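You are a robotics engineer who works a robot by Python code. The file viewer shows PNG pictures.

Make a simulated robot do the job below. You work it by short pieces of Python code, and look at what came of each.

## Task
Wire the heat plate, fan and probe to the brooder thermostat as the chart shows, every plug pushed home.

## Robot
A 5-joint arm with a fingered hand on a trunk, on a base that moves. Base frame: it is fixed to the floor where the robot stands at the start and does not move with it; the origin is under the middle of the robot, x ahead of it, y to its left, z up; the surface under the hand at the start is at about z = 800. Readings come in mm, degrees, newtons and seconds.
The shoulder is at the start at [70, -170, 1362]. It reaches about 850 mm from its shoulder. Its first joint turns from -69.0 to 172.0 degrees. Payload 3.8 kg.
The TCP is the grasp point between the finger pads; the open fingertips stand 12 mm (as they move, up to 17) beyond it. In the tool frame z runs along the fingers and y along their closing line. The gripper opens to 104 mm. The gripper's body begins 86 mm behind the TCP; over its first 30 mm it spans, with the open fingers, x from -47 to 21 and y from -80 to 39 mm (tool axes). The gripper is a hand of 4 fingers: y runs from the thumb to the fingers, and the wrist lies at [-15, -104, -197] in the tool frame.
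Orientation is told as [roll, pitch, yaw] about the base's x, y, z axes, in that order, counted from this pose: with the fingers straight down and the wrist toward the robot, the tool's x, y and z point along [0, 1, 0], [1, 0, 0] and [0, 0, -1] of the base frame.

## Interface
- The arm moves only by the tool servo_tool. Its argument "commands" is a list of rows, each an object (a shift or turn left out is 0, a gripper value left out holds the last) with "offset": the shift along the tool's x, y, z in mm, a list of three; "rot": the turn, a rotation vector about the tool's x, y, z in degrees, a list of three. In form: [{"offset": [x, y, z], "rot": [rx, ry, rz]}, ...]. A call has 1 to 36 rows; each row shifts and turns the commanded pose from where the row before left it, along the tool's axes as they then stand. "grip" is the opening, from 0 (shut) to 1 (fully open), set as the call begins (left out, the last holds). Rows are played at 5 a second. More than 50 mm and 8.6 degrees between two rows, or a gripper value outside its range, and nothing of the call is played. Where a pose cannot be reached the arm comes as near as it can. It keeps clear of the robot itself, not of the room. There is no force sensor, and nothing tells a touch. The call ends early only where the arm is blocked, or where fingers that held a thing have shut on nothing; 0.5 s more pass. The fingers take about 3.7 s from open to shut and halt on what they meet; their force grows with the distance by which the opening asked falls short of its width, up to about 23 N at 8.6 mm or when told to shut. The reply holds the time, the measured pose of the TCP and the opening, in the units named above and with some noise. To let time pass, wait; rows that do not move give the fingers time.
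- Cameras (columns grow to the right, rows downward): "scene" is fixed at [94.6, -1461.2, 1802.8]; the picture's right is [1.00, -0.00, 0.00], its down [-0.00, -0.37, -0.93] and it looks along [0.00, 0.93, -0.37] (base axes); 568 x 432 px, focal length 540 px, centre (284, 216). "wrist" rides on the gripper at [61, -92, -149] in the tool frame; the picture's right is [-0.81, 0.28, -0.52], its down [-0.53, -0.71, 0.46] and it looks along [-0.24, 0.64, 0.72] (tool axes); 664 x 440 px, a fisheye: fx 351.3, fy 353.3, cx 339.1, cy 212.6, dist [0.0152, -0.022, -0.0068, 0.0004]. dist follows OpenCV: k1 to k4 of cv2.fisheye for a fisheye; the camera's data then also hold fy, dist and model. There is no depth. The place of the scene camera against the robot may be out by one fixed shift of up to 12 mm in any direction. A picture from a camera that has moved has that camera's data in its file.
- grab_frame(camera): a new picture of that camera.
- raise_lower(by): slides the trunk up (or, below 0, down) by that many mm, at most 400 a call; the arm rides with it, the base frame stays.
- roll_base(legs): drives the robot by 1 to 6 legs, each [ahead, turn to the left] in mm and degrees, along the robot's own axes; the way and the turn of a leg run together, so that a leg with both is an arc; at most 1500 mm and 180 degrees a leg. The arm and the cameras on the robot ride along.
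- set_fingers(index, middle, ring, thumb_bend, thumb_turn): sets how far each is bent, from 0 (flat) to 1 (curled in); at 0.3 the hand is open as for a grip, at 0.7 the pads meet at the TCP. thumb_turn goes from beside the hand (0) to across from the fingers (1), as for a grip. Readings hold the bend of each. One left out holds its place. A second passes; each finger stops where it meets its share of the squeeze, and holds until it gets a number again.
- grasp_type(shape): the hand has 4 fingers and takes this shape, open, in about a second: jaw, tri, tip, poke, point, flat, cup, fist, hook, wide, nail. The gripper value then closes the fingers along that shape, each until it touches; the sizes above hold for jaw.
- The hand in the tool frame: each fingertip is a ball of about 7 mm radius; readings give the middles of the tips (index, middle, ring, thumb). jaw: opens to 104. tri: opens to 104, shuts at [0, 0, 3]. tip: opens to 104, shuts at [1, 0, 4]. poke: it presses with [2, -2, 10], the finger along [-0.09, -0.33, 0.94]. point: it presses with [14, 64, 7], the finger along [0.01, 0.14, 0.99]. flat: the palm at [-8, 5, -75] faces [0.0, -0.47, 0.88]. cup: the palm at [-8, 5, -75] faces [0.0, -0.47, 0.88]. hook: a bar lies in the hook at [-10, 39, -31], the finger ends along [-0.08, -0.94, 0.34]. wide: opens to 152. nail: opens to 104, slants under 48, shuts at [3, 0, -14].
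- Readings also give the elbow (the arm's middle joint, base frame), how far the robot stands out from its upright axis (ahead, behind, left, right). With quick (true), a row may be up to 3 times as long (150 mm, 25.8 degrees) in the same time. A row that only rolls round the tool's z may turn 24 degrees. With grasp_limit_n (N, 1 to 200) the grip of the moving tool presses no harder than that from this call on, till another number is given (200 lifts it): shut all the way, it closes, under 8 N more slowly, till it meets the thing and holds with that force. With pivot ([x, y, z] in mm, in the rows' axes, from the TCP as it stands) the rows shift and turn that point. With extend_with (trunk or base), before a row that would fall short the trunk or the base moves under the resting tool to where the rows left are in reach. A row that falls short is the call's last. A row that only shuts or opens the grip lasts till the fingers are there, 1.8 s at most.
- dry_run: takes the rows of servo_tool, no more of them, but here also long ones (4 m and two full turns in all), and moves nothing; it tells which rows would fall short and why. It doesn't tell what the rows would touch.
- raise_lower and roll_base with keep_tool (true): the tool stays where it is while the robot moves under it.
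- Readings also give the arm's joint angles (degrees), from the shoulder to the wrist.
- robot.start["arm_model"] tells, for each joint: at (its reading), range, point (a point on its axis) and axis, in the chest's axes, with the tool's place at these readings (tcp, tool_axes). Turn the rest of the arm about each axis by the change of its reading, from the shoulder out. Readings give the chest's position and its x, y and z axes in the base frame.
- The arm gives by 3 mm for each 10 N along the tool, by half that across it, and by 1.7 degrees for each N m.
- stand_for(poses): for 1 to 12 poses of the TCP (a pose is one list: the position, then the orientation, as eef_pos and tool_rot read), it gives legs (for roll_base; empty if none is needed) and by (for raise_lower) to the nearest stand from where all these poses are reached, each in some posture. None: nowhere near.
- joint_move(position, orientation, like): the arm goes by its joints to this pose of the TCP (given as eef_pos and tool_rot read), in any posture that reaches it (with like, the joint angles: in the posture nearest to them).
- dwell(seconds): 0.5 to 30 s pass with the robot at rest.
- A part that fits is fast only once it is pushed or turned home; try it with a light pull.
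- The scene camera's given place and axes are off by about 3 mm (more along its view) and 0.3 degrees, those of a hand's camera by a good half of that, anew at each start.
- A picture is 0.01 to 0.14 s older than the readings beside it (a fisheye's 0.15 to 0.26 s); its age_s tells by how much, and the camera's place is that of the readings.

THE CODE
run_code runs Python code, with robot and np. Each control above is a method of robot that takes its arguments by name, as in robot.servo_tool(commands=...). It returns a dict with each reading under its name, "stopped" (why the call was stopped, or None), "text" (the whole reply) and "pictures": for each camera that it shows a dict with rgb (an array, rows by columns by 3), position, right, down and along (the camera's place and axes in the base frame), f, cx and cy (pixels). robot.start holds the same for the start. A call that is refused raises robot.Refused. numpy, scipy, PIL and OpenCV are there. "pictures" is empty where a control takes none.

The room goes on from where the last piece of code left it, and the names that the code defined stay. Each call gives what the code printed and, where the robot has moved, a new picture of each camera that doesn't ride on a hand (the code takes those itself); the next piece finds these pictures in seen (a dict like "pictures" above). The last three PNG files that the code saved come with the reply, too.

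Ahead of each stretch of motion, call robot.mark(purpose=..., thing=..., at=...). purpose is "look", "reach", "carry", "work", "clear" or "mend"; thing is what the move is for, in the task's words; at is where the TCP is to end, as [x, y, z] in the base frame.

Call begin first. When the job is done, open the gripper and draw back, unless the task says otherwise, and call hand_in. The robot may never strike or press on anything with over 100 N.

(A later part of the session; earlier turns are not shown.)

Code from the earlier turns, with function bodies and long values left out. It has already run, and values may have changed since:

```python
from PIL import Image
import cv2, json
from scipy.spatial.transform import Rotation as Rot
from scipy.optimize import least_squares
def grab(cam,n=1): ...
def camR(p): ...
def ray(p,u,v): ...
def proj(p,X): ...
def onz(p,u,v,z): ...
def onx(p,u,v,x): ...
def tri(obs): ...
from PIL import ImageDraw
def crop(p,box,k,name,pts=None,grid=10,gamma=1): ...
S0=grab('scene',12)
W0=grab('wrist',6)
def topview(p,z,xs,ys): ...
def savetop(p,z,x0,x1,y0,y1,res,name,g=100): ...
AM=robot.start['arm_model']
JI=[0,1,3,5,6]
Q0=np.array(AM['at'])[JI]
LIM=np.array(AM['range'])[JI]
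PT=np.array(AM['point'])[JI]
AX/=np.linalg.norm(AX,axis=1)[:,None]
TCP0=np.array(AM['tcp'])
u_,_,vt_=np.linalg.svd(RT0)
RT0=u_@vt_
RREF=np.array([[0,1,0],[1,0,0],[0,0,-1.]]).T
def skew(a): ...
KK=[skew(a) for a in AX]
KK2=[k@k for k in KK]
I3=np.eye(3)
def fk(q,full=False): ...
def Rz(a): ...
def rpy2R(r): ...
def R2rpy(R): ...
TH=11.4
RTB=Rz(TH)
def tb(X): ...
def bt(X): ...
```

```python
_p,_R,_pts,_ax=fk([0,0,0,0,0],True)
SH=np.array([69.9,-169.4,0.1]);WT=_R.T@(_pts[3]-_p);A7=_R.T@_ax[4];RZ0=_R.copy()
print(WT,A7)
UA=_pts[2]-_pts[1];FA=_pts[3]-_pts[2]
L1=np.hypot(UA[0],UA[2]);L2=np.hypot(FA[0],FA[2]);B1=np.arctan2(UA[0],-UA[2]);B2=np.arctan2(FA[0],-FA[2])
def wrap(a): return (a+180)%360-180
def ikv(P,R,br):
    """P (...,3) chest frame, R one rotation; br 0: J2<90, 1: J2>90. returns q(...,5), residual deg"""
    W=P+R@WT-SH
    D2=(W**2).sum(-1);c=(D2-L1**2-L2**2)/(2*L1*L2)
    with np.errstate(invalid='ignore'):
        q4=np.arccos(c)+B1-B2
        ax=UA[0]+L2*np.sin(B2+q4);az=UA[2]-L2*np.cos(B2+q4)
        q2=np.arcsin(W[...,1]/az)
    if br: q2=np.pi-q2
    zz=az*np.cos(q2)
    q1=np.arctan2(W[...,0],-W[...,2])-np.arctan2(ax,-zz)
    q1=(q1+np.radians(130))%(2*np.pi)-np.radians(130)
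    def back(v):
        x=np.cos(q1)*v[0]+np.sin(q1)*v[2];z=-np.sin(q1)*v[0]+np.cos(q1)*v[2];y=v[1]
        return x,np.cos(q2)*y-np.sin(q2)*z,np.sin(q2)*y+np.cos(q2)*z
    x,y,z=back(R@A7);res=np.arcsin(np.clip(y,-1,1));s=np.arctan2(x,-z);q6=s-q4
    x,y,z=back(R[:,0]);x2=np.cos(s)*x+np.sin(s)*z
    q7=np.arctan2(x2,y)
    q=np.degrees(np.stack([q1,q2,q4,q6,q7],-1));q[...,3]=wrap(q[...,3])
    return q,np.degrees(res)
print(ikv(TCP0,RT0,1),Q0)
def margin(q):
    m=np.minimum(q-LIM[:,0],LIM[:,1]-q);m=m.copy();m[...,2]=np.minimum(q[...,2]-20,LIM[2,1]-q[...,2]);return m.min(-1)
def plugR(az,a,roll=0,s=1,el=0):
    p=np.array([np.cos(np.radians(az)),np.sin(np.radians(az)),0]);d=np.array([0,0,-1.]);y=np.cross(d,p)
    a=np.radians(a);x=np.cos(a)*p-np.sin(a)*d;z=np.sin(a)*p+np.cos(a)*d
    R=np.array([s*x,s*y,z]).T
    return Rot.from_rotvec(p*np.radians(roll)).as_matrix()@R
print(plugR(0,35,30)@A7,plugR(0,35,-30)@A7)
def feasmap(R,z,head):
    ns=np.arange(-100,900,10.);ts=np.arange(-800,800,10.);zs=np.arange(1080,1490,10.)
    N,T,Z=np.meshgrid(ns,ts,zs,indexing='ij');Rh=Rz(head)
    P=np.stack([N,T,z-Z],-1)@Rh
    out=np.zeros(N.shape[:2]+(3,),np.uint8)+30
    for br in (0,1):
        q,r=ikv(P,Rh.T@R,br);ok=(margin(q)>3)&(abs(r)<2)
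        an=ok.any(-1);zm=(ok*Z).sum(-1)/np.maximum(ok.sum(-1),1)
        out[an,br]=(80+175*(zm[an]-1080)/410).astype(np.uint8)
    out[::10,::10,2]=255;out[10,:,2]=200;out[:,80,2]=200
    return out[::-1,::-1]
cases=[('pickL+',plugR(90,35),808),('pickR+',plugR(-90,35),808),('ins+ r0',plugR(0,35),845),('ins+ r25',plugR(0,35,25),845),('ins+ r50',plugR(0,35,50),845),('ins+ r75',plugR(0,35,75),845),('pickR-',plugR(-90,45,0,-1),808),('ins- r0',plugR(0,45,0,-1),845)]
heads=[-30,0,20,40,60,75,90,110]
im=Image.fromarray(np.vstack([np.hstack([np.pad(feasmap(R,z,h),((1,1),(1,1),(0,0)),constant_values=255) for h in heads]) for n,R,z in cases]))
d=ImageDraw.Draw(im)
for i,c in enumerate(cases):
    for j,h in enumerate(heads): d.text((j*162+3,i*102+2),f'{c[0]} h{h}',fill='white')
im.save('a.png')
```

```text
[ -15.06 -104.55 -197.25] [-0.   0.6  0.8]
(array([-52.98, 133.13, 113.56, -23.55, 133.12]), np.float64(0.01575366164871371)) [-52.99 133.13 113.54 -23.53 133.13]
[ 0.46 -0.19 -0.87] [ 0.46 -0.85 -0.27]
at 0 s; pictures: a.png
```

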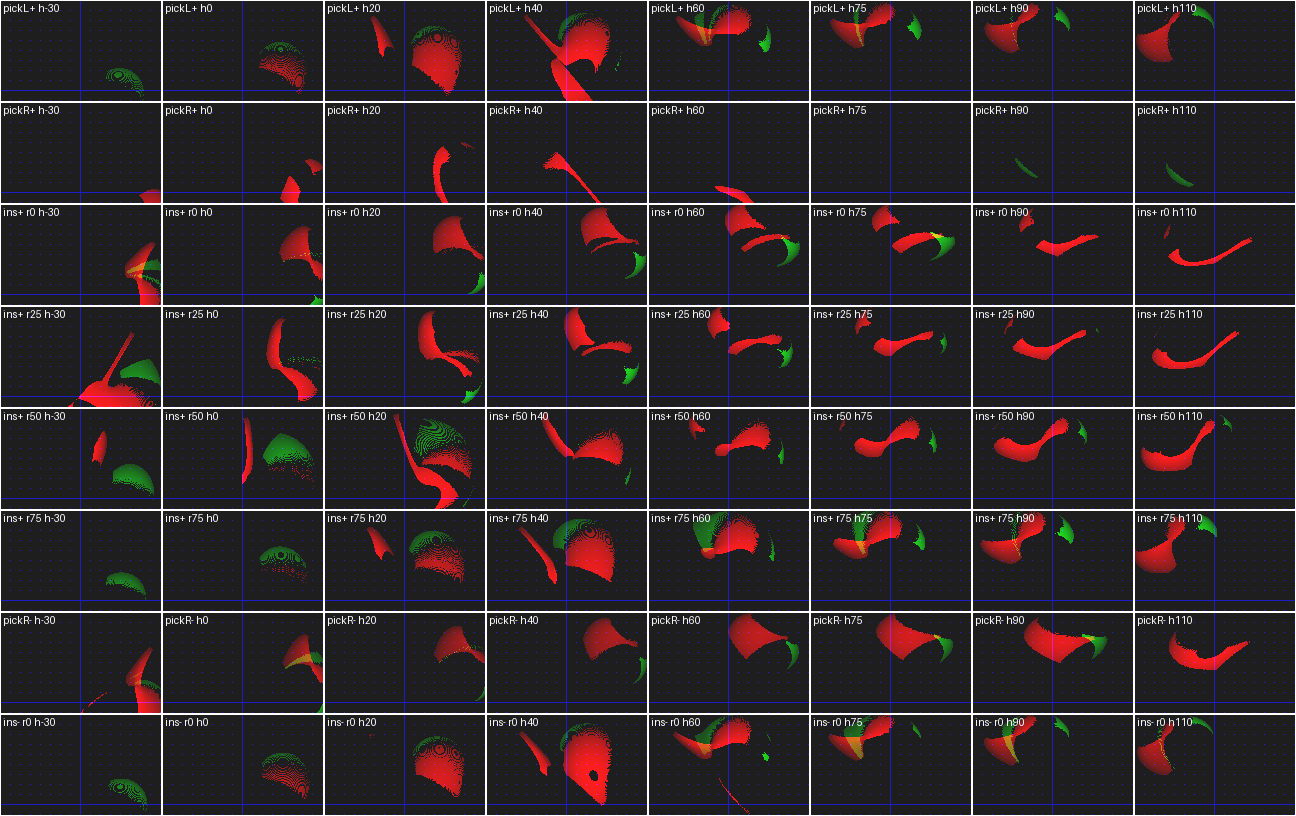

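```python
def stands(Pt,R,heads,nr=(-100,340),mmin=4,step=20):
    out=[]
    for h in heads:
        ns=np.arange(nr[0],nr[1],step);ts=np.arange(Pt[1]-700,Pt[1]+800,step);zs=np.arange(1100,1481,10.)
        N,T,Z=np.meshgrid(ns,ts,zs,indexing='ij');Rh=Rz(h)
        P=np.stack([Pt[0]-N,Pt[1]-T,Pt[2]-Z],-1)@Rh
        for br in (0,1):
            q,r=ikv(P,Rh.T@R,br);m=margin(q);ok=(m>mmin)&(abs(r)<1)
            if ok.any(): out.append(np.c_[N[ok],T[ok],np.full(ok.sum(),h),Z[ok],q[ok],m[ok]])
    return np.vstack(out) if out else np.zeros((0,10))
rR=[tb(onz(W0,*uv,807)) for uv in [(11,195),(16.5,198.5),(35,208.5),(40.5,212)]];print(np.array(rR))
bR=[tb(onz(W0,*uv,807)) for uv in [(125,234),(133.5,238),(155.5,248.5),(163.5,252.5)]];print(np.array(bR))
for az in (-90,-75,-105):
  print('az',az)
  for h in (-11,0,10,20,30,40,50):
    s=stands([468,-160,808],plugR(az,25),[h],nr=(-300,340))
    if len(s):
        print(h,len(s),'n',s[:,0].min(),s[:,0].max(),'t',s[:,1].min(),s[:,1].max(),'z',s[:,3].min(),s[:,3].max(),s[s[:,-1].argmax()].round(0), s[s[:,0].argmin()].round(0))
for roll in (0,20,40,60):
  print('roll',roll)
  for h in (0,15,30,45,60,90):
    s=stands([845,345,845],plugR(0,25,roll),[h])
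    if len(s):
        print(h,len(s),'n',s[:,0].min(),s[:,0].max(),'t',s[:,1].min(),s[:,1].max(),'z',s[:,3].min(),s[:,3].max(),s[s[:,-1].argmax()].round(0))
```

```text
[[ 467.2  -133.15  807.  ]
 [ 466.93 -142.93  807.  ]
 [ 467.44 -172.84  807.  ]
 [ 466.93 -181.65  807.  ]]
[[ 487.13 -286.09  807.  ]
 [ 486.88 -296.83  807.  ]
 [ 485.78 -324.27  807.  ]
 [ 485.07 -334.22  807.  ]]
az -90
-11 87 n 240.0 320.0 t 400.0 620.0 z 1100.0 1410.0 [ 280.  580.  -11. 1270.   24.   45.   42.  -92.  148.   22.] [ 240.  460.  -11. 1290.   12.   37.   68. -110.  160.    5.]
0 55 n 120.0 220.0 t 400.0 620.0 z 1130.0 1420.0 [ 140.  500.    0. 1270.   28.   43.   38.  -99.  157.   15.] [ 120.  400.    0. 1300.   20.   34.   56. -111.  167.    4.]
10 56 n 20.0 320.0 t 160.0 540.0 z 1120.0 1480.0 [  40.  440.   10. 1240.   34.   45.   33. -104.  160.   11.] [  20.  380.   10. 1260.   32.   39.   40. -109.  166.    6.]
20 97 n -40.0 320.0 t 40.0 400.0 z 1170.0 1480.0 [ 320.   80.   20. 1480.  -23.    7.   80. -100. -151.   15.] [ -40.  400.   20. 1170.   41.   52.   29. -110.  159.    5.]
30 106 n 0.0 320.0 t -320.0 -20.0 z 1340.0 1480.0 [ 120. -120.   30. 1480.   18.    1.   36.  -99. -142.   16.] [   0. -160.   30. 1380.   39.    3.   25. -107. -145.    5.]
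40 79 n 200.0 320.0 t -380.0 -120.0 z 1390.0 1480.0 [ 260. -220.   40. 1480.    2.  -10.   58. -102. -127.   13.] [ 200. -360.   40. 1390.   23.  -16.   45. -111. -119.    4.]
50 2 n 320.0 320.0 t -340.0 -320.0 z 1420.0 1420.0 [ 320. -340.   50. 1420.    4.  -19.   66. -109. -114.    4.] [ 320. -340.   50. 1420.    4.  -19.   66. -109. -114.    4.]
az -75
-11 128 n 200.0 320.0 t 360.0 620.0 z 1100.0 1390.0 [ 260.  580.  -11. 1290.   17.   45.   49.  -85.  142.   29.] [ 200.  520.  -11. 1200.   17.   44.   73. -110.  141.    5.]
0 145 n 100.0 320.0 t 340.0 620.0 z 1100.0 1480.0 [ 140.  520.    0. 1290.   20.   44.   44.  -90.  148.   24.] [ 100.  460.    0. 1230.   19.   43.   65. -110.  150.    5.]
10 83 n 0.0 160.0 t 320.0 600.0 z 1100.0 1450.0 [  40.  440.   10. 1290.   23.   43.   41.  -95.  155.   17.] [   0.  420.   10. 1200.   27.   45.   54. -111.  151.    4.]
20 70 n -80.0 320.0 t 140.0 480.0 z 1130.0 1480.0 [ -60.  400.   20. 1210.   33.   50.   34. -102.  153.   13.] [ -80.  340.   20. 1210.   33.   45.   43. -110.  157.    5.]
30 97 n -140.0 320.0 t 20.0 380.0 z 1130.0 1480.0 [ 320.  100.   30. 1470.  -33.    9.   86.  -96. -154.   18.] [-140.  200.   30. 1240.   36.   40.   36. -111.  168.    4.]
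40 118 n -100.0 320.0 t -180.0 20.0 z 1340.0 1480.0 [ 320.   20.   40. 1480.  -31.    3.   84.  -97. -146.   18.] [-100. -100.   40. 1340.   38.   19.   29. -110. -164.    5.]
50 105 n 180.0 320.0 t -440.0 -80.0 z 1360.0 1480.0 [ 200. -280.   50. 1480.   15.   -6.   41.  -99. -133.   16.] [ 180. -400.   50. 1390.   32.  -12.   33. -108. -127.    7.]
az -105
-11 32 n 240.0 320.0 t 480.0 620.0 z 1170.0 1360.0 [ 280.  560.  -11. 1250.   31.   44.   35. -101.  157.   14.] [ 240.  480.  -11. 1280.   24.   37.   51. -111.  166.    4.]
0 61 n 140.0 320.0 t 160.0 600.0 z 1100.0 1480.0 [ 320.  180.    0. 1480.   -9.   13.   68. -101. -160.   12.] [ 140.  480.    0. 1240.   36.   43.   32. -108.  166.    6.]
10 101 n 0.0 320.0 t 40.0 200.0 z 1340.0 1480.0 [ 160.   60.   10. 1480.   14.    6.   43. -100. -150.   15.] [   0.  160.   10. 1340.   40.   18.   26. -109. -163.    6.]
20 87 n 100.0 320.0 t -280.0 -40.0 z 1370.0 1480.0 [ 180. -140.   20. 1480.   16.   -7.   40.  -99. -132.   16.] [ 100. -260.   20. 1370.   35.  -15.   31. -108. -123.    7.]
30 49 n 220.0 320.0 t -320.0 -160.0 z 1410.0 1480.0 [ 320. -160.   30. 1470.  -11.  -12.   73. -104. -125.   11.] [ 220. -320.   30. 1410.   17.  -19.   48. -107. -114.    4.]
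roll 0
0 173 n 220.0 320.0 t 785.0 1025.0 z 1100.0 1370.0 [ 320.  905.    0. 1310.   12.   38.   71.  -60.   98.   51.]
15 247 n 120.0 320.0 t 665.0 945.0 z 1100.0 1430.0 [ 280.  825.   15. 1350.   -1.   44.   72.  -62.  118.   52.]
30 293 n 60.0 320.0 t 585.0 885.0 z 1100.0 1470.0 [ 180.  705.   30. 1350.    3.   44.   65.  -68.  126.   45.]
45 331 n 0.0 320.0 t 445.0 825.0 z 1100.0 1480.0 [ 100.  545.   45. 1330.   11.   44.   59.  -77.  132.   38.]
60 234 n -40.0 320.0 t 305.0 545.0 z 1120.0 1480.0 [  80.  385.   60. 1330.   14.   45.   53.  -84.  140.   31.]
90 57 n 20.0 280.0 t 5.0 125.0 z 1100.0 1460.0 [ 180.   25.   90. 1310.   27.   43.   38.  -98.  156.   16.]
roll 20
0 272 n 120.0 320.0 t 645.0 805.0 z 1100.0 1480.0 [ 320.  705.    0. 1410.    9.   20.   74.  -63.  103.   43.]
15 317 n 60.0 320.0 t 545.0 745.0 z 1100.0 1480.0 [ 320.  625.   15. 1430.   -4.   25.   82.  -65.  122.   48.]
30 338 n 0.0 320.0 t 425.0 625.0 z 1100.0 1480.0 [ 180.  505.   30. 1410.   13.   27.   64.  -68.  128.   44.]
45 316 n -20.0 320.0 t 285.0 485.0 z 1100.0 1480.0 [ 100.  345.   45. 1340.   25.   30.   58.  -79.  135.   36.]
60 288 n -40.0 320.0 t 145.0 325.0 z 1100.0 1480.0 [  80.  185.   60. 1290.   33.   35.   50.  -85.  142.   30.]
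90 39 n 140.0 320.0 t -135.0 725.0 z 1100.0 1450.0 [ 140.  -95.   90. 1160.   50.   48.   36.  -98.  151.   16.]
roll 40
0 361 n 60.0 320.0 t 465.0 485.0 z 1100.0 1480.0 [ 320.  485.    0. 1300.    9.    0.  102.  -91.  106.   23.]
15 335 n 40.0 320.0 t 365.0 405.0 z 1100.0 1480.0 [ 140.  385.   15. 1350.   35.    6.   51.  -67.  118.   29.]
30 349 n 0.0 320.0 t 245.0 345.0 z 1100.0 1480.0 [ 300.  325.   30. 1380.   -0.   11.   96.  -78.  138.   34.]
45 353 n 0.0 320.0 t 105.0 285.0 z 1100.0 1480.0 [ 100.  105.   45. 1230.   46.   15.   53.  -84.  141.   31.]
60 293 n 40.0 320.0 t -15.0 145.0 z 1100.0 1480.0 [ 100.  -15.   60. 1150.   56.   24.   47.  -90.  147.   25.]
90 57 n 200.0 320.0 t -255.0 725.0 z 1100.0 1480.0 [ 260.  545.   90. 1470.  -55.   33.   36.   14. -138.   11.]
roll 60
0 100 n 180.0 320.0 t 225.0 845.0 z 1100.0 1470.0 [ 300.  685.    0. 1120.  -51.  131.   93.   23. -113.   15.]
15 404 n 120.0 320.0 t 65.0 885.0 z 1100.0 1480.0 [ 200.  545.   15. 1120.  -52.  133.   93.   15.  -99.   14.]
30 466 n 80.0 320.0 t -15.0 745.0 z 1100.0 1480.0 [ 260.  105.   30. 1400.   21.   -6.   60.  -54.  140.   17.]
45 371 n 20.0 320.0 t -115.0 785.0 z 1100.0 1480.0 [ 140.  -95.   45. 1100.   65.    2.   39.  -76.  153.   19.]
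60 324 n 60.0 320.0 t -195.0 725.0 z 1100.0 1480.0 [ 320.  565.   60. 1440.  -54.   46.   61.   17. -147.   12.]
90 197 n 40.0 320.0 t 125.0 625.0 z 1120.0 1480.0 [ 320.  165.   90. 1480.  -39.   37.   77.  -23. -133.   27.]
at 0 s; pictures: none, as the robot has not moved
```

```python
def onn(p,u,v,n):
    o,d=ray(p,u,v);o=tb(o);d=tb(d);return o+d*(n-o[0])/d[0]
for nm,(u,v,n) in dict(s1=(433.4,238,863),s2=(439.5,243.8,863),s3=(446.3,250,863),s4=(453.3,256.3,863),fan=(471.8,273.2,863),probe=(491.8,291.3,863),thtop=(460,241,863),fantop=(484.5,245.5,873),
   rod=(503.3,258,886),hpcorner=(426.5,213,863),hppeg=(428.3,206,880),hpboxtop=(417,213,863),chartTR=(533,168,1000),chartBR=(512,283,1000),trayrim=(435,322,585)).items():
    print(nm,onn(S0,u,v,n))
print(tb(onz(S0,514,283,800)))
ps=[robot.grab_frame(camera='wrist') for i in range(8)]
print(ps[0].keys())
for p in ps: q=p['pictures']['wrist'];print(q['position'],np.array(q['right'])*100)
```

```text
s1 [863.   516.89 843.6 ]
s2 [863.   459.05 842.09]
s3 [863.   397.79 841.58]
s4 [863.   337.84 841.41]
fan [863.   192.38 840.04]
probe [863.    53.87 839.35]
thtop [863.   303.52 924.51]
fantop [873.   153.64 972.5 ]
rod [886.    53.   969.32]
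hpcorner [863.   603.74 926.61]
hppeg [880.   626.79 949.9 ]
hpboxtop [863.   695.62 891.13]
chartTR [1000.    132.94 1264.45]
chartBR [1000.    135.73  813.57]
trayrim [585.   -72.51 827.48]
[1023.88  155.99  800.  ]
dict_keys(['stopped', 'text', 'taken', 'pictures'])
[ 401.4 -278.9 1176.7] [ 27.7  -81.08  51.56]
[ 401.4 -278.9 1176.7] [ 27.7  -81.08  51.56]
[ 401.4 -278.9 1176.7] [ 27.7  -81.08  51.56]
[ 401.4 -278.9 1176.7] [ 27.7  -81.08  51.56]
[ 401.4 -278.9 1176.7] [ 27.7  -81.08  51.56]
[ 401.4 -278.9 1176.7] [ 27.7  -81.08  51.56]
[ 401.4 -278.9 1176.7] [ 27.7  -81.08  51.56]
[ 401.4 -278.9 1176.7] [ 27.7  -81.08  51.56]
at 0 s; pictures: none, as the robot has not moved
```

```python
def feas(base,Pt,Rs,heads=range(-30,95,5),mmin=6,zs=np.arange(1100,1481,5.),tol=.7):
    out=[]
    for h in heads:
        Rh=Rz(h);P=np.c_[np.full(len(zs),Pt[0]-base[0]),np.full(len(zs),Pt[1]-base[1]),Pt[2]-zs]@Rh
        for par,R in Rs:
            for br in (0,1):
                q,r=ikv(P,Rh.T@R,br);m=margin(q);ok=(m>mmin)&(abs(r)<tol)
                if ok.any(): out.append(np.c_[np.full(ok.sum(),h),zs[ok],np.full(ok.sum(),par),q[ok],m[ok]])
    return np.vstack(out) if out else np.zeros((0,9))
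def rng(v):
    v=sorted(set(int(x) for x in v));o=[];
    for x in v:
        if o and x-o[-1][1]<=5:o[-1][1]=x
        else:o.append([x,x])
    return o
tasks=[('redR',(468,-160),-90),('out3',(845,338),None),('redL',(472,514),88),('heat',(845,730),None),('blueL',(516,366),90),('out2',(845,398),None),('blueR0',(487,-310),-92),('blueR',(510,-200),-100),('fan',(845,192),None),('whiteR',(690,150),-90),('probe',(845,54),None),('whiteL0',(684,820),90),('whiteL',(684,700),90),('sensor',(845,517),None)]
for base in [(160,520),(220,560),(280,520),(280,600)]:
    print(base)
    for nm,P,az in tasks:
        Rs=[(a,plugR(az,a)) for a in (22,24,26,28)] if az is not None else [(r,plugR(0,25,r)) for r in range(0,56,3)]
        f=feas(base,[*P,808 if az is not None else 842],Rs)
        f0=f[f[:,4]<90]
        print('  ',nm,'J7+',rng(f0[f0[:,7]>-60][:,0]),'J7-',rng(f0[f0[:,7]<=-60][:,0]),'elbow-up',rng(f[f[:,4]>=90][:,0]))
```

```text
(160, 520)
   redR J7+ [[0, 0]] J7- [] elbow-up []
   out3 J7+ [[-20, -20], [-10, 60]] J7- [[75, 90]] elbow-up []
   redL J7+ [[25, 30]] J7- [] elbow-up []
   heat J7+ [[25, 85]] J7- [] elbow-up []
   blueL J7+ [[15, 35]] J7- [] elbow-up []
   out2 J7+ [[-15, -10], [5, 65]] J7- [[80, 90]] elbow-up []
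   blueR0 J7+ [] J7- [] elbow-up []
   blueR J7+ [[10, 10]] J7- [] elbow-up []
   fan J7+ [[-20, -20], [0, 45]] J7- [] elbow-up [[85, 85]]
   whiteR J7+ [] J7- [] elbow-up []
   probe J7+ [[-10, 25]] J7- [] elbow-up []
   whiteL0 J7+ [[60, 90]] J7- [] elbow-up []
   whiteL J7+ [[10, 70]] J7- [] elbow-up []
   sensor J7+ [[-5, 70]] J7- [[90, 90]] elbow-up []
(220, 560)
   redR J7+ [[-10, -5]] J7- [] elbow-up []
   out3 J7+ [[-25, 55]] J7- [[70, 90]] elbow-up [[10, 15]]
   redL J7+ [[25, 30]] J7- [] elbow-up []
   heat J7+ [[25, 80]] J7- [] elbow-up []
   blueL J7+ [[5, 30]] J7- [] elbow-up []
   out2 J7+ [[-20, -10], [5, 60]] J7- [[75, 90]] elbow-up []
   blueR0 J7+ [] J7- [] elbow-up []
   blueR J7+ [[5, 5]] J7- [] elbow-up []
   fan J7+ [[-15, 45]] J7- [] elbow-up [[5, 5]]
   whiteR J7+ [] J7- [] elbow-up []
   probe J7+ [[-20, 25]] J7- [] elbow-up []
   whiteL0 J7+ [[60, 85]] J7- [] elbow-up []
   whiteL J7+ [[10, 60]] J7- [] elbow-up []
   sensor J7+ [[-10, 5], [15, 65]] J7- [[80, 90]] elbow-up []
(280, 520)
   redR J7+ [[-15, -5]] J7- [] elbow-up []
   out3 J7+ [[-25, 55]] J7- [[65, 90]] elbow-up [[15, 15]]
   redL J7+ [[25, 30]] J7- [] elbow-up []
   heat J7+ [[40, 70]] J7- [] elbow-up []
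   blueL J7+ [[20, 30]] J7- [] elbow-up []
   out2 J7+ [[-20, 60]] J7- [[70, 90]] elbow-up [[20, 20]]
   blueR0 J7+ [] J7- [] elbow-up []
   blueR J7+ [[-10, -5]] J7- [] elbow-up []
   fan J7+ [[-30, -25], [-15, 50]] J7- [[60, 85]] elbow-up [[0, 5]]
   whiteR J7+ [] J7- [] elbow-up []
   probe J7+ [[-20, 40]] J7- [] elbow-up [[-5, 0], [70, 75]]
   whiteL0 J7+ [[90, 90]] J7- [] elbow-up []
   whiteL J7+ [] J7- [] elbow-up []
   sensor J7+ [[-10, 65]] J7- [[75, 90]] elbow-up []
(280, 600)
   redR J7+ [[-10, -10]] J7- [] elbow-up []
   out3 J7+ [[-30, 55]] J7- [[60, 90]] elbow-up [[5, 10]]
   redL J7+ [[25, 30]] J7- [] elbow-up []
   heat J7+ [[20, 70]] J7- [] elbow-up []
   blueL J7+ [[-5, 0], [10, 30]] J7- [] elbow-up []
   out2 J7+ [[-25, 55]] J7- [[65, 90]] elbow-up [[10, 10]]
   blueR0 J7+ [] J7- [] elbow-up []
   blueR J7+ [] J7- [] elbow-up []
   fan J7+ [[-30, 45]] J7- [] elbow-up [[-5, 0]]
   whiteR J7+ [] J7- [] elbow-up []
   probe J7+ [[-30, 20]] J7- [] elbow-up []
   whiteL0 J7+ [] J7- [] elbow-up []
   whiteL J7+ [[10, 30]] J7- [] elbow-up []
   sensor J7+ [[-15, 60]] J7- [[70, 90]] elbow-up []
at 0 s; pictures: none, as the robot has not moved
```

```python
for base in [(190,540),(220,540)]:
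    f=feas(base,[467,-156,808],[(a,plugR(-90,a)) for a in (20,25,30)],heads=np.arange(-12,8,1),zs=np.arange(1180,1481,30.),tol=.4,mmin=3)
    print(base);print(f.round(0))
f=feas((200,540),[845,338,842],[(r,plugR(0,25,r)) for r in range(0,60,1)],heads=[-3],zs=np.arange(1180,1481,30.),tol=.45);print(f.round(0))
f=feas((200,540),[472,514,808],[(25,plugR(88,25))],heads=np.arange(0,50,1),zs=np.arange(1180,1481,30.),tol=.45);print(f.round(0))
def drive_sim(s,legs):
    n,t,h=s
    for d,a in legs:
        for i in range(100):
            h+=a/200;n+=d/100*np.cos(np.radians(h));t+=d/100*np.sin(np.radians(h));h+=a/200
    return np.array([n,t,h])
sol=least_squares(lambda v:drive_sim((0,0,-TH),[(120,v[0]),(v[1],0),(120,v[2])])-[200,540,-3],[90,400,-80]);print(sol.x)
```

```text
(190, 540)
[[  -4. 1270.   25.   27.   44.   39.  -96.  153.   19.]
 [   0. 1300.   30.   23.   44.   33.  -88.  160.   12.]]
(220, 540)
[[  -9. 1270.   20.   28.   42.   41.  -99.  148.   16.]
 [  -9. 1240.   25.   23.   44.   54. -105.  151.   10.]
 [  -9. 1210.   30.   19.   45.   63. -110.  155.    5.]
 [  -6. 1270.   30.   18.   44.   51.  -99.  159.   13.]
 [  -4. 1300.   30.   19.   43.   43.  -92.  160.   12.]
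 [  -1. 1330.   30.   21.   43.   30.  -83.  162.   10.]]
[[  -3. 1180.   36.   37.    3.   83. -100.  101.   15.]
 [  -3. 1210.   36.   35.    3.   80.  -95.  101.   20.]
 [  -3. 1240.   36.   34.    3.   76.  -90.  101.   25.]
 [  -3. 1270.   36.   32.    3.   72.  -85.  101.   26.]
 [  -3. 1300.   36.   32.    2.   67.  -79.  101.   25.]
 [  -3. 1330.   36.   32.    2.   61.  -73.  101.   25.]
 [  -3. 1360.   36.   33.    2.   54.  -66.  101.   25.]]
[[  27. 1270.   25.  -54.    4.  136.  -39.   42.    8.]
 [  27. 1300.   25.  -52.    4.  130.  -34.   41.   14.]
 [  27. 1330.   25.  -50.    3.  123.  -30.   41.   16.]
 [  27. 1360.   25.  -48.    3.  117.  -25.   40.   18.]
 [  27. 1390.   25.  -45.    2.  110.  -21.   40.   21.]
 [  27. 1420.   25.  -42.    2.  102.  -16.   40.   24.]
 [  27. 1450.   25.  -39.    2.   94.  -11.   39.   25.]
 [  28. 1420.   25.  -43.    2.  102.  -16.   41.   23.]
 [  28. 1450.   25.  -40.    2.   94.  -11.   40.   25.]
 [  28. 1480.   25.  -36.    2.   85.   -5.   40.   25.]]
[ 96.69 406.14 -88.29]
at 0 s; pictures: none, as the robot has not moved
```

```python
def show(r):
    global LAST;LAST=r
    print('t',r['t'],'stop',r['stopped'],'tcpT',tb(r['eef_pos']),'rot',r['tool_rot'],'w',r['gripper_width'],'q',np.array(r['joint angles'])[JI],'chestT',tb(r['chest position']),'hT',round(np.degrees(np.arctan2(r['chest axes'][0][1],r['chest axes'][0][0]))-TH,2))
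robot.mark(purpose='reach',thing='red lead',at=[float(v) for v in bt([200,540,0])+Rz(TH-3)@[493,-340,1028]])
r=robot.roll_base(legs=[[120,96.7],[406,0],[65,-48]]);print(r['text']);show(r)
W1=grab('wrist',4);S1=grab('scene',4)
crop(W1,(0,0,664,440),2,'a.png',grid=50);crop(S1,(300,120,568,432),4,'b.png',grid=20)
```

```text
t: 8.7
eef_pos: [636.5, 663.5, 1037.7]
tool_rot: [0.0, -0.1, 46.6]
gripper_width: 103.7
shape: jaw
bend: [0.3, 0.3, 0.3, 0.3, 0.97]
fingertips: [[6.1, 58.2, 3.2], [-10.9, 59.7, 3.9], [-28.3, 58.8, 0.4], [-0.1, -58.8, 2.7]]
joint angles: [-53.8, 135.2, 0.0, 111.2, 0.0, -21.3, 135.3]
elbow: [544.8, 464.3, 1477.8]
trunk travel left (down, up): [-814.0, 126.0]
robot x, y, heading: [51.9, 544.8, 46.6]
stands out: [564.0, 275.0, 309.0, 483.0]
chest position: [40.4, 527.9, 1363.3]
chest axes: [[0.6867, 0.7268, 0.0144], [-0.7269, 0.6868, -0.0003], [-0.0101, -0.0103, 0.9999]]
t 8.7 stop None tcpT [ 755.09  524.6  1037.7 ] rot [0.0, -0.1, 46.6] w 103.7 q [-53.8 135.2 111.2 -21.3 135.3] chestT [ 143.95  509.5  1363.3 ] hT 35.23
at 9 s; pictures: scene, a.png, b.png
```

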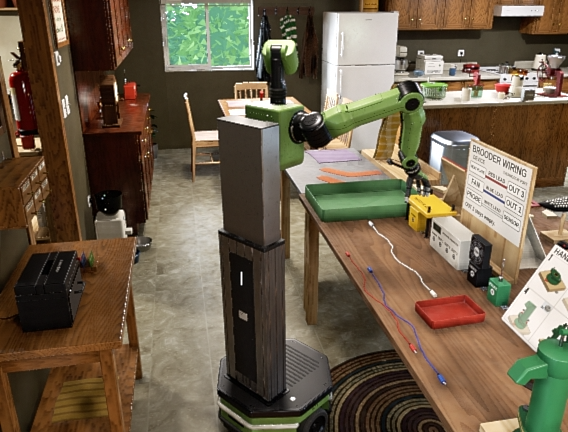

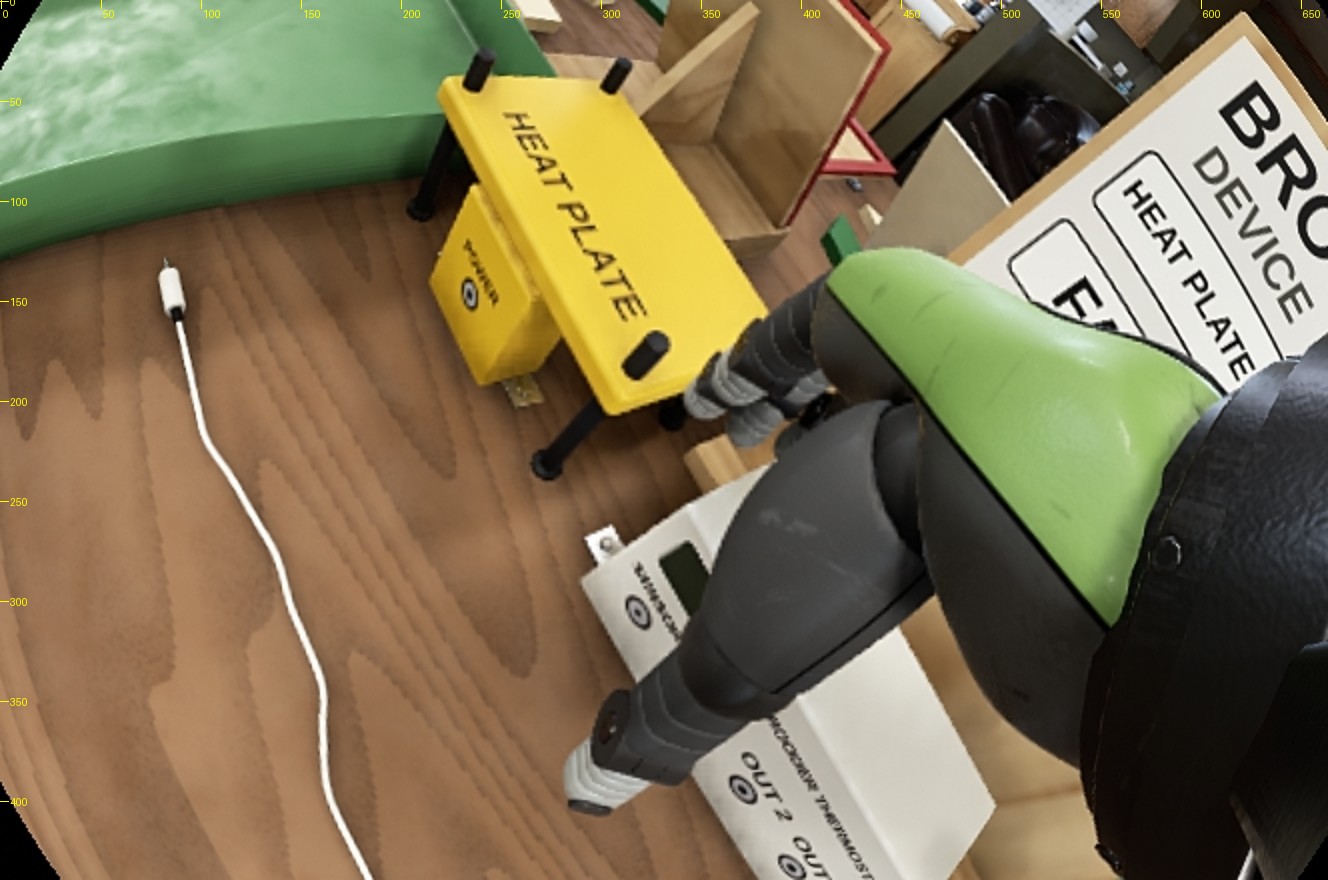

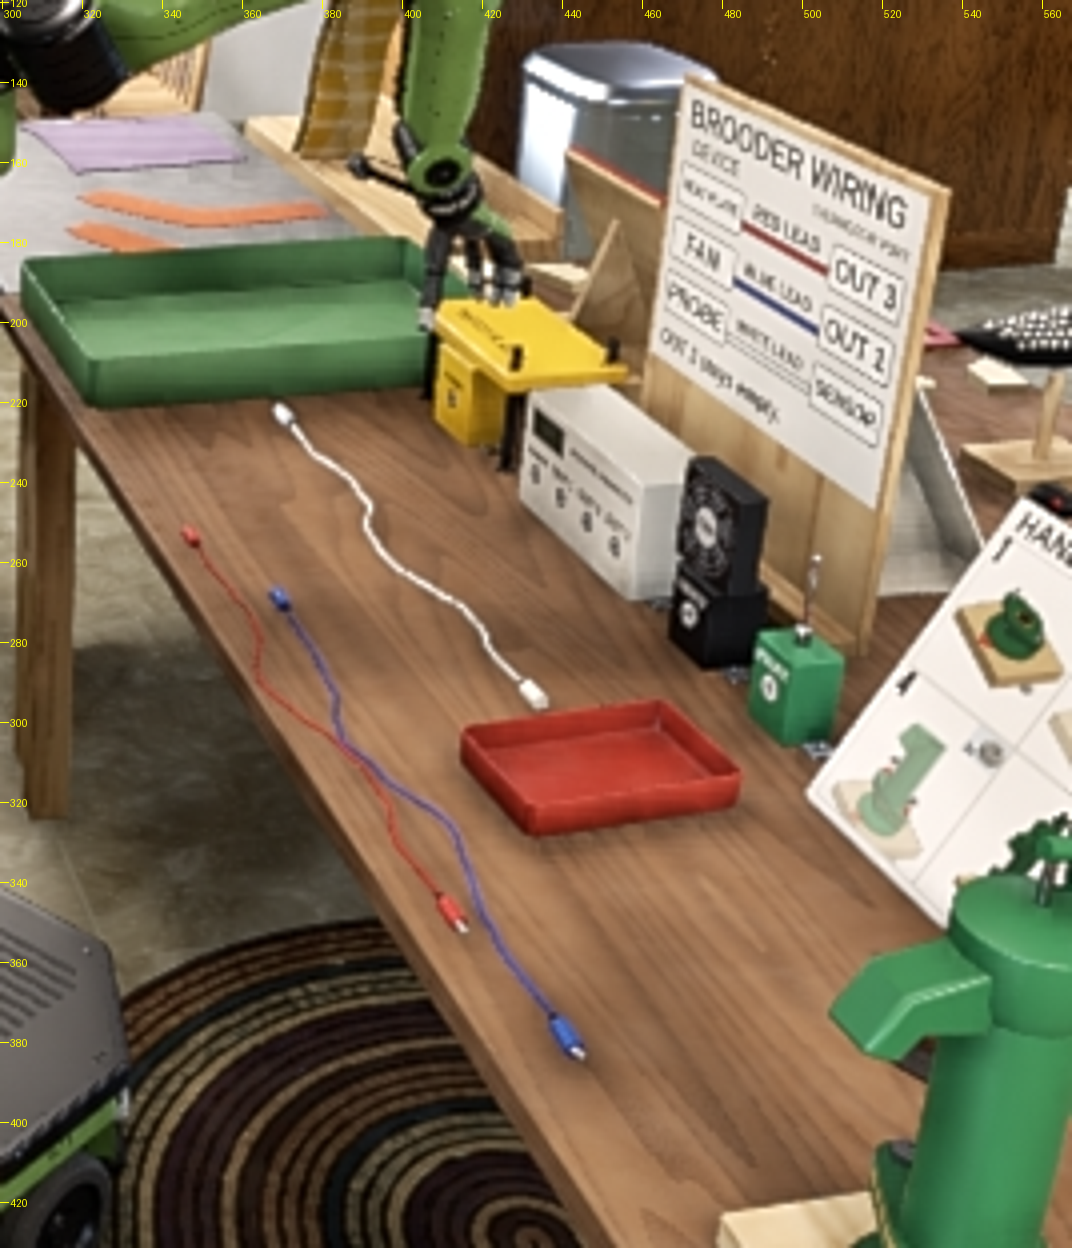

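```python
for nm,a,b in [('heat',(412.5,219),(234.8,147)),('sensor',(433.4,238),(318.3,306)),('out2',(446.3,250),(371,394.3)),('out3',(453.3,256.3),(395.5,433)),('whiteL',(370,222.5),(86,144))]:
    X,e=tri([(S1,*a),(W1,*b)]);print(nm,tb(X),e)
print('whiteR',tb(onz(S1,432.5,292.7,806)),tb(onz(S1,429,289,806)),tb(onz(S1,436,296.5,806)))
print('tray',tb(onz(S1,414.5,301.5,830)),tb(onz(S1,465,294.5,830)),tb(onz(S1,485,312,830)),tb(onz(S1,432,321,830)))
print(tb([51.9,544.8,0]),drive_sim((158.6,523.8,35.2),[(55,-39)]))
r=robot.roll_base(legs=[[55,-39]]);print(r['text']);show(r)
W2=grab('wrist',4)
crop(W2,(0,0,664,440),2,'a.png',grid=50)
```

```text
heat [860.22 731.16 847.15] [0.5278412219606156, 0.5278412219604295]
sensor [858.66 511.08 845.87] [1.304229291024602, 1.3042292910246467]
out2 [857.89 390.24 845.09] [0.8686644438465484, 0.8686644438470424]
out3 [857.45 329.94 845.16] [0.9787967567304997, 0.9787967567305282]
whiteL [683.   809.92 811.61] [1.4456959853067313, 1.4456959853068234]
whiteR [680.99 139.74 806.  ] [680.48 167.67 806.  ] [681.16 111.84 806.  ]
tray [571.38  57.41 830.  ] [767.43  66.72 830.  ] [774.89 -53.06 830.  ] [576.06 -68.66 830.  ]
[158.56 523.79   0.  ] [210.53 538.4   -3.8 ]
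t: 11.2
eef_pos: [629.7, 291.1, 1038.9]
tool_rot: [0.0, 0.1, 7.3]
gripper_width: 103.7
shape: jaw
bend: [0.3, 0.3, 0.3, 0.3, 0.97]
fingertips: [[6.1, 58.2, 3.2], [-10.9, 59.7, 3.9], [-28.3, 58.8, 0.4], [-0.1, -58.8, 2.7]]
joint angles: [-53.7, 135.2, 0.0, 111.2, 0.0, -21.2, 135.3]
elbow: [431.6, 196.4, 1481.3]
trunk travel left (down, up): [-814.0, 126.0]
robot x, y, heading: [102.8, 564.0, 7.3]
stands out: [565.0, 275.0, 309.0, 483.0]
chest position: [82.3, 562.7, 1365.1]
chest axes: [[0.9917, 0.1277, 0.0137], [-0.1277, 0.9918, 0.0], [-0.0136, -0.0018, 0.9999]]
t 11.2 stop None tcpT [ 674.81  160.89 1038.9 ] rot [0.0, 0.1, 7.3] w 103.7 q [-53.7 135.2 111.2 -21.2 135.3] chestT [ 191.9   535.33 1365.1 ] hT -4.06
at 11 s; pictures: scene, a.png
```

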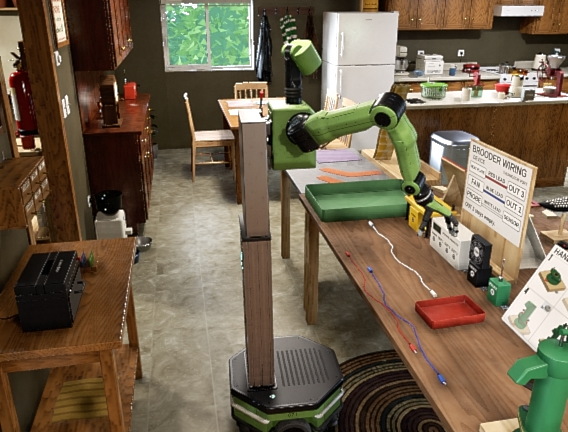

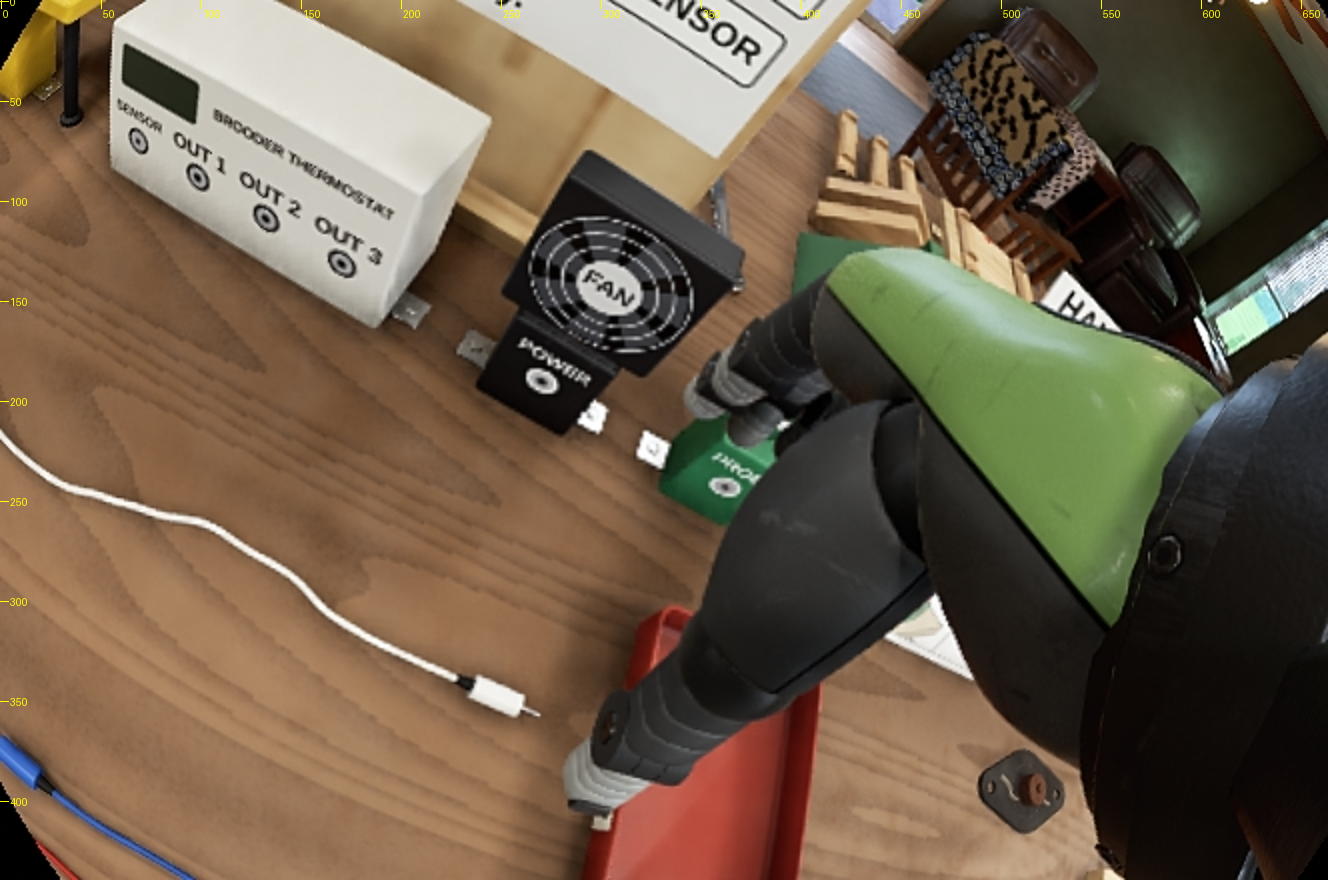

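```python
for nm,a,b in [('sensor',(68.8,70),(318.3,306)),('out2',(132.5,108.5),(371,394.3)),('out3',(170.3,131.5),(395.5,433))]:
    X,e=tri([(W2,*a),(W1,*b)]);print(nm,tb(X),e)
print('fan',onn(W2,270.7,190.2,858),'probe',onn(W2,362,243,858))
for nm,a,b in [('whiteR',(248,348),(432.5,292.7)),('blueL',(8,380),(369,268.5)),('fan',(270.7,190.2),(471.8,273.2)),('probe',(362,243),(491.8,291.3))]:
    X,e=tri([(W2,*a),(S1,*b)]);print(nm,tb(X),e)
def orth(R): u,_,vt=np.linalg.svd(R);return u@vt
def chest(r=None):
    r=r or LAST;return tb(r['chest position']),RTB.T@orth(np.array(r['chest axes']).T)
def pose(r=None):
    r=r or LAST;return tb(r['eef_pos']),RTB.T@rpy2R(r['tool_rot'])
def qnow(r=None): return np.array((r or LAST)['joint angles'])[JI]
def fkT(q,ch=None):
    C,RC=ch or chest();p,R=fk(q);return C+RC@p,RC@R
def rv(R): return Rot.from_matrix(R).as_rotvec(degrees=True)
def RV(v): return Rot.from_rotvec(np.array(v,float),degrees=True).as_matrix()
P,R=pose();P2,R2=fkT(qnow());print(P2-P,rv(R2@R.T))
def solve(Pt,Rd,q0,Wt=np.eye(3),pt=np.zeros(3),ch=None):
    """pt: tool point to be put at Pt; Wt: weight matrix on the rotation error (table axes)"""
    def f(q):
        p,R=fkT(q,ch);return np.r_[(p+R@pt-Pt)*20,Wt@rv(R@Rd.T)]
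    s=least_squares(f,np.clip(q0,LIM[:,0]+1.1,LIM[:,1]-1.1),bounds=(LIM[:,0]+1,LIM[:,1]-1))
    p,R=fkT(s.x,ch);return s.x,p,R,p+R@pt-Pt,rv(R@Rd.T)
def rows_from(poses,start):
    P,R=start;rows=[]
    for p,Rn in poses:
        rows.append({'offset':[float(v) for v in R.T@(p-P)],'rot':[float(v) for v in rv(R.T@Rn)]});P,R=p,Rn
    return rows
C,RC=chest()
for cz in (1240,1270,1300,1330):
  for hz in (0,40,90):
    q,p,Rr,ep,er=solve(np.array([467,-156,808+hz]),plugR(-90,25),[27,44,39,-96,153],ch=(C+RC[:,2]*(cz-C[2]),RC));print(cz,hz,q,ep,er)
```

```text
sensor [856.89 511.26 847.79] [0.8120372921769737, 0.812037292177062]
out2 [855.34 391.81 849.13] [0.8403570959495728, 0.8403570959498708]
out3 [854.69 332.27 849.07] [0.6900349555175939, 0.6900349555177205]
fan [858.   187.87 845.42] probe [858.    47.76 843.96]
whiteR [679.53 136.6  807.99] [0.25559874345741607, 0.2555987434575708]
blueL [516.89 360.97 809.28] [1.4538440658428682, 1.4538440658430052]
fan [859.95 187.58 842.89] [0.05119026827339171, 0.051190268273305764]
probe [858.47  47.47 843.43] [0.0362702525811734, 0.03627025258142265]
[-0.12 -1.46  0.45] [ 0.03 -0.19 -0.04]
1240 0 [  23.6    45.34   46.68 -104.06  152.97] [ 0. -0. -0.] [-0.69  2.48 -0.63]
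1240 40 [  23.24   47.65   53.02 -111.63  151.17] [ 0. -0. -0.] [-1.17  4.43 -1.16]
1240 90 [  48.28   51.4    25.54 -114.    138.75] [ 0.01 -0.02 -0.01] [ 17.76   0.6  -11.69]
1270 0 [ 24.59  43.72  40.8  -97.43 153.93] [ 0. -0. -0.] [-0.15  0.55 -0.15]
1270 40 [  23.49   45.89   48.36 -106.02  152.56] [ 0. -0. -0.] [-0.82  2.96 -0.76]
1270 90 [  33.72   48.71   41.53 -114.    144.94] [ 0.01 -0.02 -0.01] [ 7.29  4.67 -6.06]
1300 0 [ 26.08  42.22  33.92 -89.71 154.57] [-0.  0.  0.] [ 0.41 -1.84  0.56]
1300 40 [ 24.29  44.23  42.8  -99.68 153.63] [ 0. -0. -0.] [-0.32  1.16 -0.3 ]
1300 90 [  23.37   47.03   51.48 -109.75  151.64] [ 0. -0. -0.] [-1.04  3.87 -1.  ]
1330 0 [ 27.72  40.87  26.38 -80.57 155.01] [-0.  0.  0.] [ 0.67 -4.87  1.79]
1330 40 [ 25.63  42.69  36.25 -92.35 154.37] [-0.  0.  0.] [ 0.26 -1.06  0.31]
1330 90 [  23.8    45.3    46.52 -103.91  152.92] [ 0. -0. -0.] [-0.64  2.3  -0.59]
at 11 s; pictures: none, as the robot has not moved
```

```python
def mark(purpose,thing,atT): robot.mark(purpose=purpose,thing=thing,at=[float(v) for v in bt(atT)])
mark('reach','red lead, right plug',[467,-156,812])
r=robot.grasp_type(shape='tip');print(r['text'])
r=robot.raise_lower(by=-65);show(r)
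W3=grab('wrist',4);crop(W3,(0,0,664,440),2,'a.png',grid=50)
q1,p1,R1,ep,er=solve(np.array([467,-150,862]),plugR(-90,25),[27,44,39,-96,153]);print(q1,er)
q0=qnow();N=20
def ease(s): return s*s*(3-2*s)
path=[fkT(q0+(q1-q0)*ease(i/N)) for i in range(1,N+1)]
for p,R in path: print(p,R[:,2])
rows=rows_from(path,pose());print(max(np.linalg.norm(x['offset']) for x in rows),max(np.linalg.norm(x['rot']) for x in rows))
print(robot.dry_run(commands=rows))
```

```text
t: 12.1
eef_pos: [629.7, 291.4, 1039.3]
tool_rot: [0.0, 0.0, 7.3]
gripper_width: 99.1
shape: tip
bend: [0.31, 0.9, 0.93, 0.3, 0.97]
fingertips: [[-0.2, 58.0, 3.1], [-9.5, -3.2, -41.8], [-25.4, -7.2, -51.7], [-0.1, -58.8, 2.7]]
joint angles: [-53.7, 135.4, 0.0, 111.2, 0.0, -21.2, 135.4]
elbow: [432.4, 199.4, 1480.0]
trunk travel left (down, up): [-814.0, 126.0]
robot x, y, heading: [102.7, 564.0, 7.3]
stands out: [556.0, 275.0, 309.0, 483.0]
chest position: [81.9, 562.4, 1365.1]
chest axes: [[0.9917, 0.1279, 0.0139], [-0.1279, 0.9918, 0.0002], [-0.0138, -0.002, 0.9999]]
t 13.4 stop None tcpT [675.05 161.56 974.3 ] rot [0.0, 0.0, 7.3] w 99.0 q [-53.8 135.3 111.4 -21.4 135.3] chestT [ 194.33  537.8  1300.5 ] hT -4.06
[  23.05   44.82   46.67 -103.64  153.62] [-0.74  2.48 -0.6 ]
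[681.74 156.35 978.95] [ 0.02 -0.   -1.  ]
[696.3  137.11 993.27] [ 0.09 -0.02 -1.  ]
[ 715.69  105.63 1017.  ] [ 0.18 -0.04 -0.98]
[ 734.28   62.44 1049.5 ] [ 0.3  -0.09 -0.95]
[ 745.84    8.8  1088.58] [ 0.42 -0.15 -0.9 ]
[ 744.72  -52.79 1129.93] [ 0.52 -0.24 -0.82]
[ 727.35 -118.36 1167.39] [ 0.6  -0.34 -0.73]
[ 693.46 -182.7  1193.98] [ 0.62 -0.46 -0.63]
[ 646.52 -240.04 1203.76] [ 0.6  -0.57 -0.56]
[ 593.   -285.03 1193.6 ] [ 0.54 -0.67 -0.51]
[ 540.65 -313.81 1164.18] [ 0.45 -0.74 -0.51]
[ 496.39 -324.71 1119.89] [ 0.35 -0.77 -0.53]
[ 464.63 -318.58 1067.46] [ 0.25 -0.77 -0.59]
[ 446.55 -298.46 1014.1 ] [ 0.16 -0.73 -0.66]
[ 440.51 -268.91  965.75] [ 0.09 -0.68 -0.73]
[ 443.1  -235.18  926.13] [ 0.04 -0.61 -0.79]
[ 450.3  -202.36  896.62] [ 0.   -0.54 -0.84]
[ 458.45 -174.95  876.85] [-0.02 -0.48 -0.87]
[ 464.66 -156.58  865.65] [-0.04 -0.45 -0.89]
[ 467. -150.  862.] [-0.04 -0.43 -0.9 ]
77.48236759668276 15.38195973102902
{'stopped': None, 'text': "would fall short: row 9, 10, 11, 12, 13, 14, 15, 16, 17, 18, 19, 20 (row 9: the arm can't take that pose from this posture; short by 78.0 mm and 16.0 degrees; no clear posture reaches the last pose from here; with extend_with the robot looks for a place from which the rows are in reach)\nfingertips at the last pose, as now bent (base frame): [[437.0, -64.0, 852.0], [493.0, -24.0, 890.0], [493.0, -6.0, 890.0], [552.0, -42.0, 847.0]]", 'would fall short': "row 9, 10, 11, 12, 13, 14, 15, 16, 17, 18, 19, 20 (row 9: the arm can't take that pose from this posture; short by 78.0 mm and 16.0 degrees; no clear posture reaches the last pose from here; with extend_with the robot looks for a place from which the rows are in reach)", 'fingertips at the last pose, as now bent (base frame)': [[437.0, -64.0, 852.0], [493.0, -24.0, 890.0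], [493.0, -6.0, 890.0], [552.0, -42.0, 847.0]], 'pictures': {}}
at 13 s; pictures: scene, a.png
```

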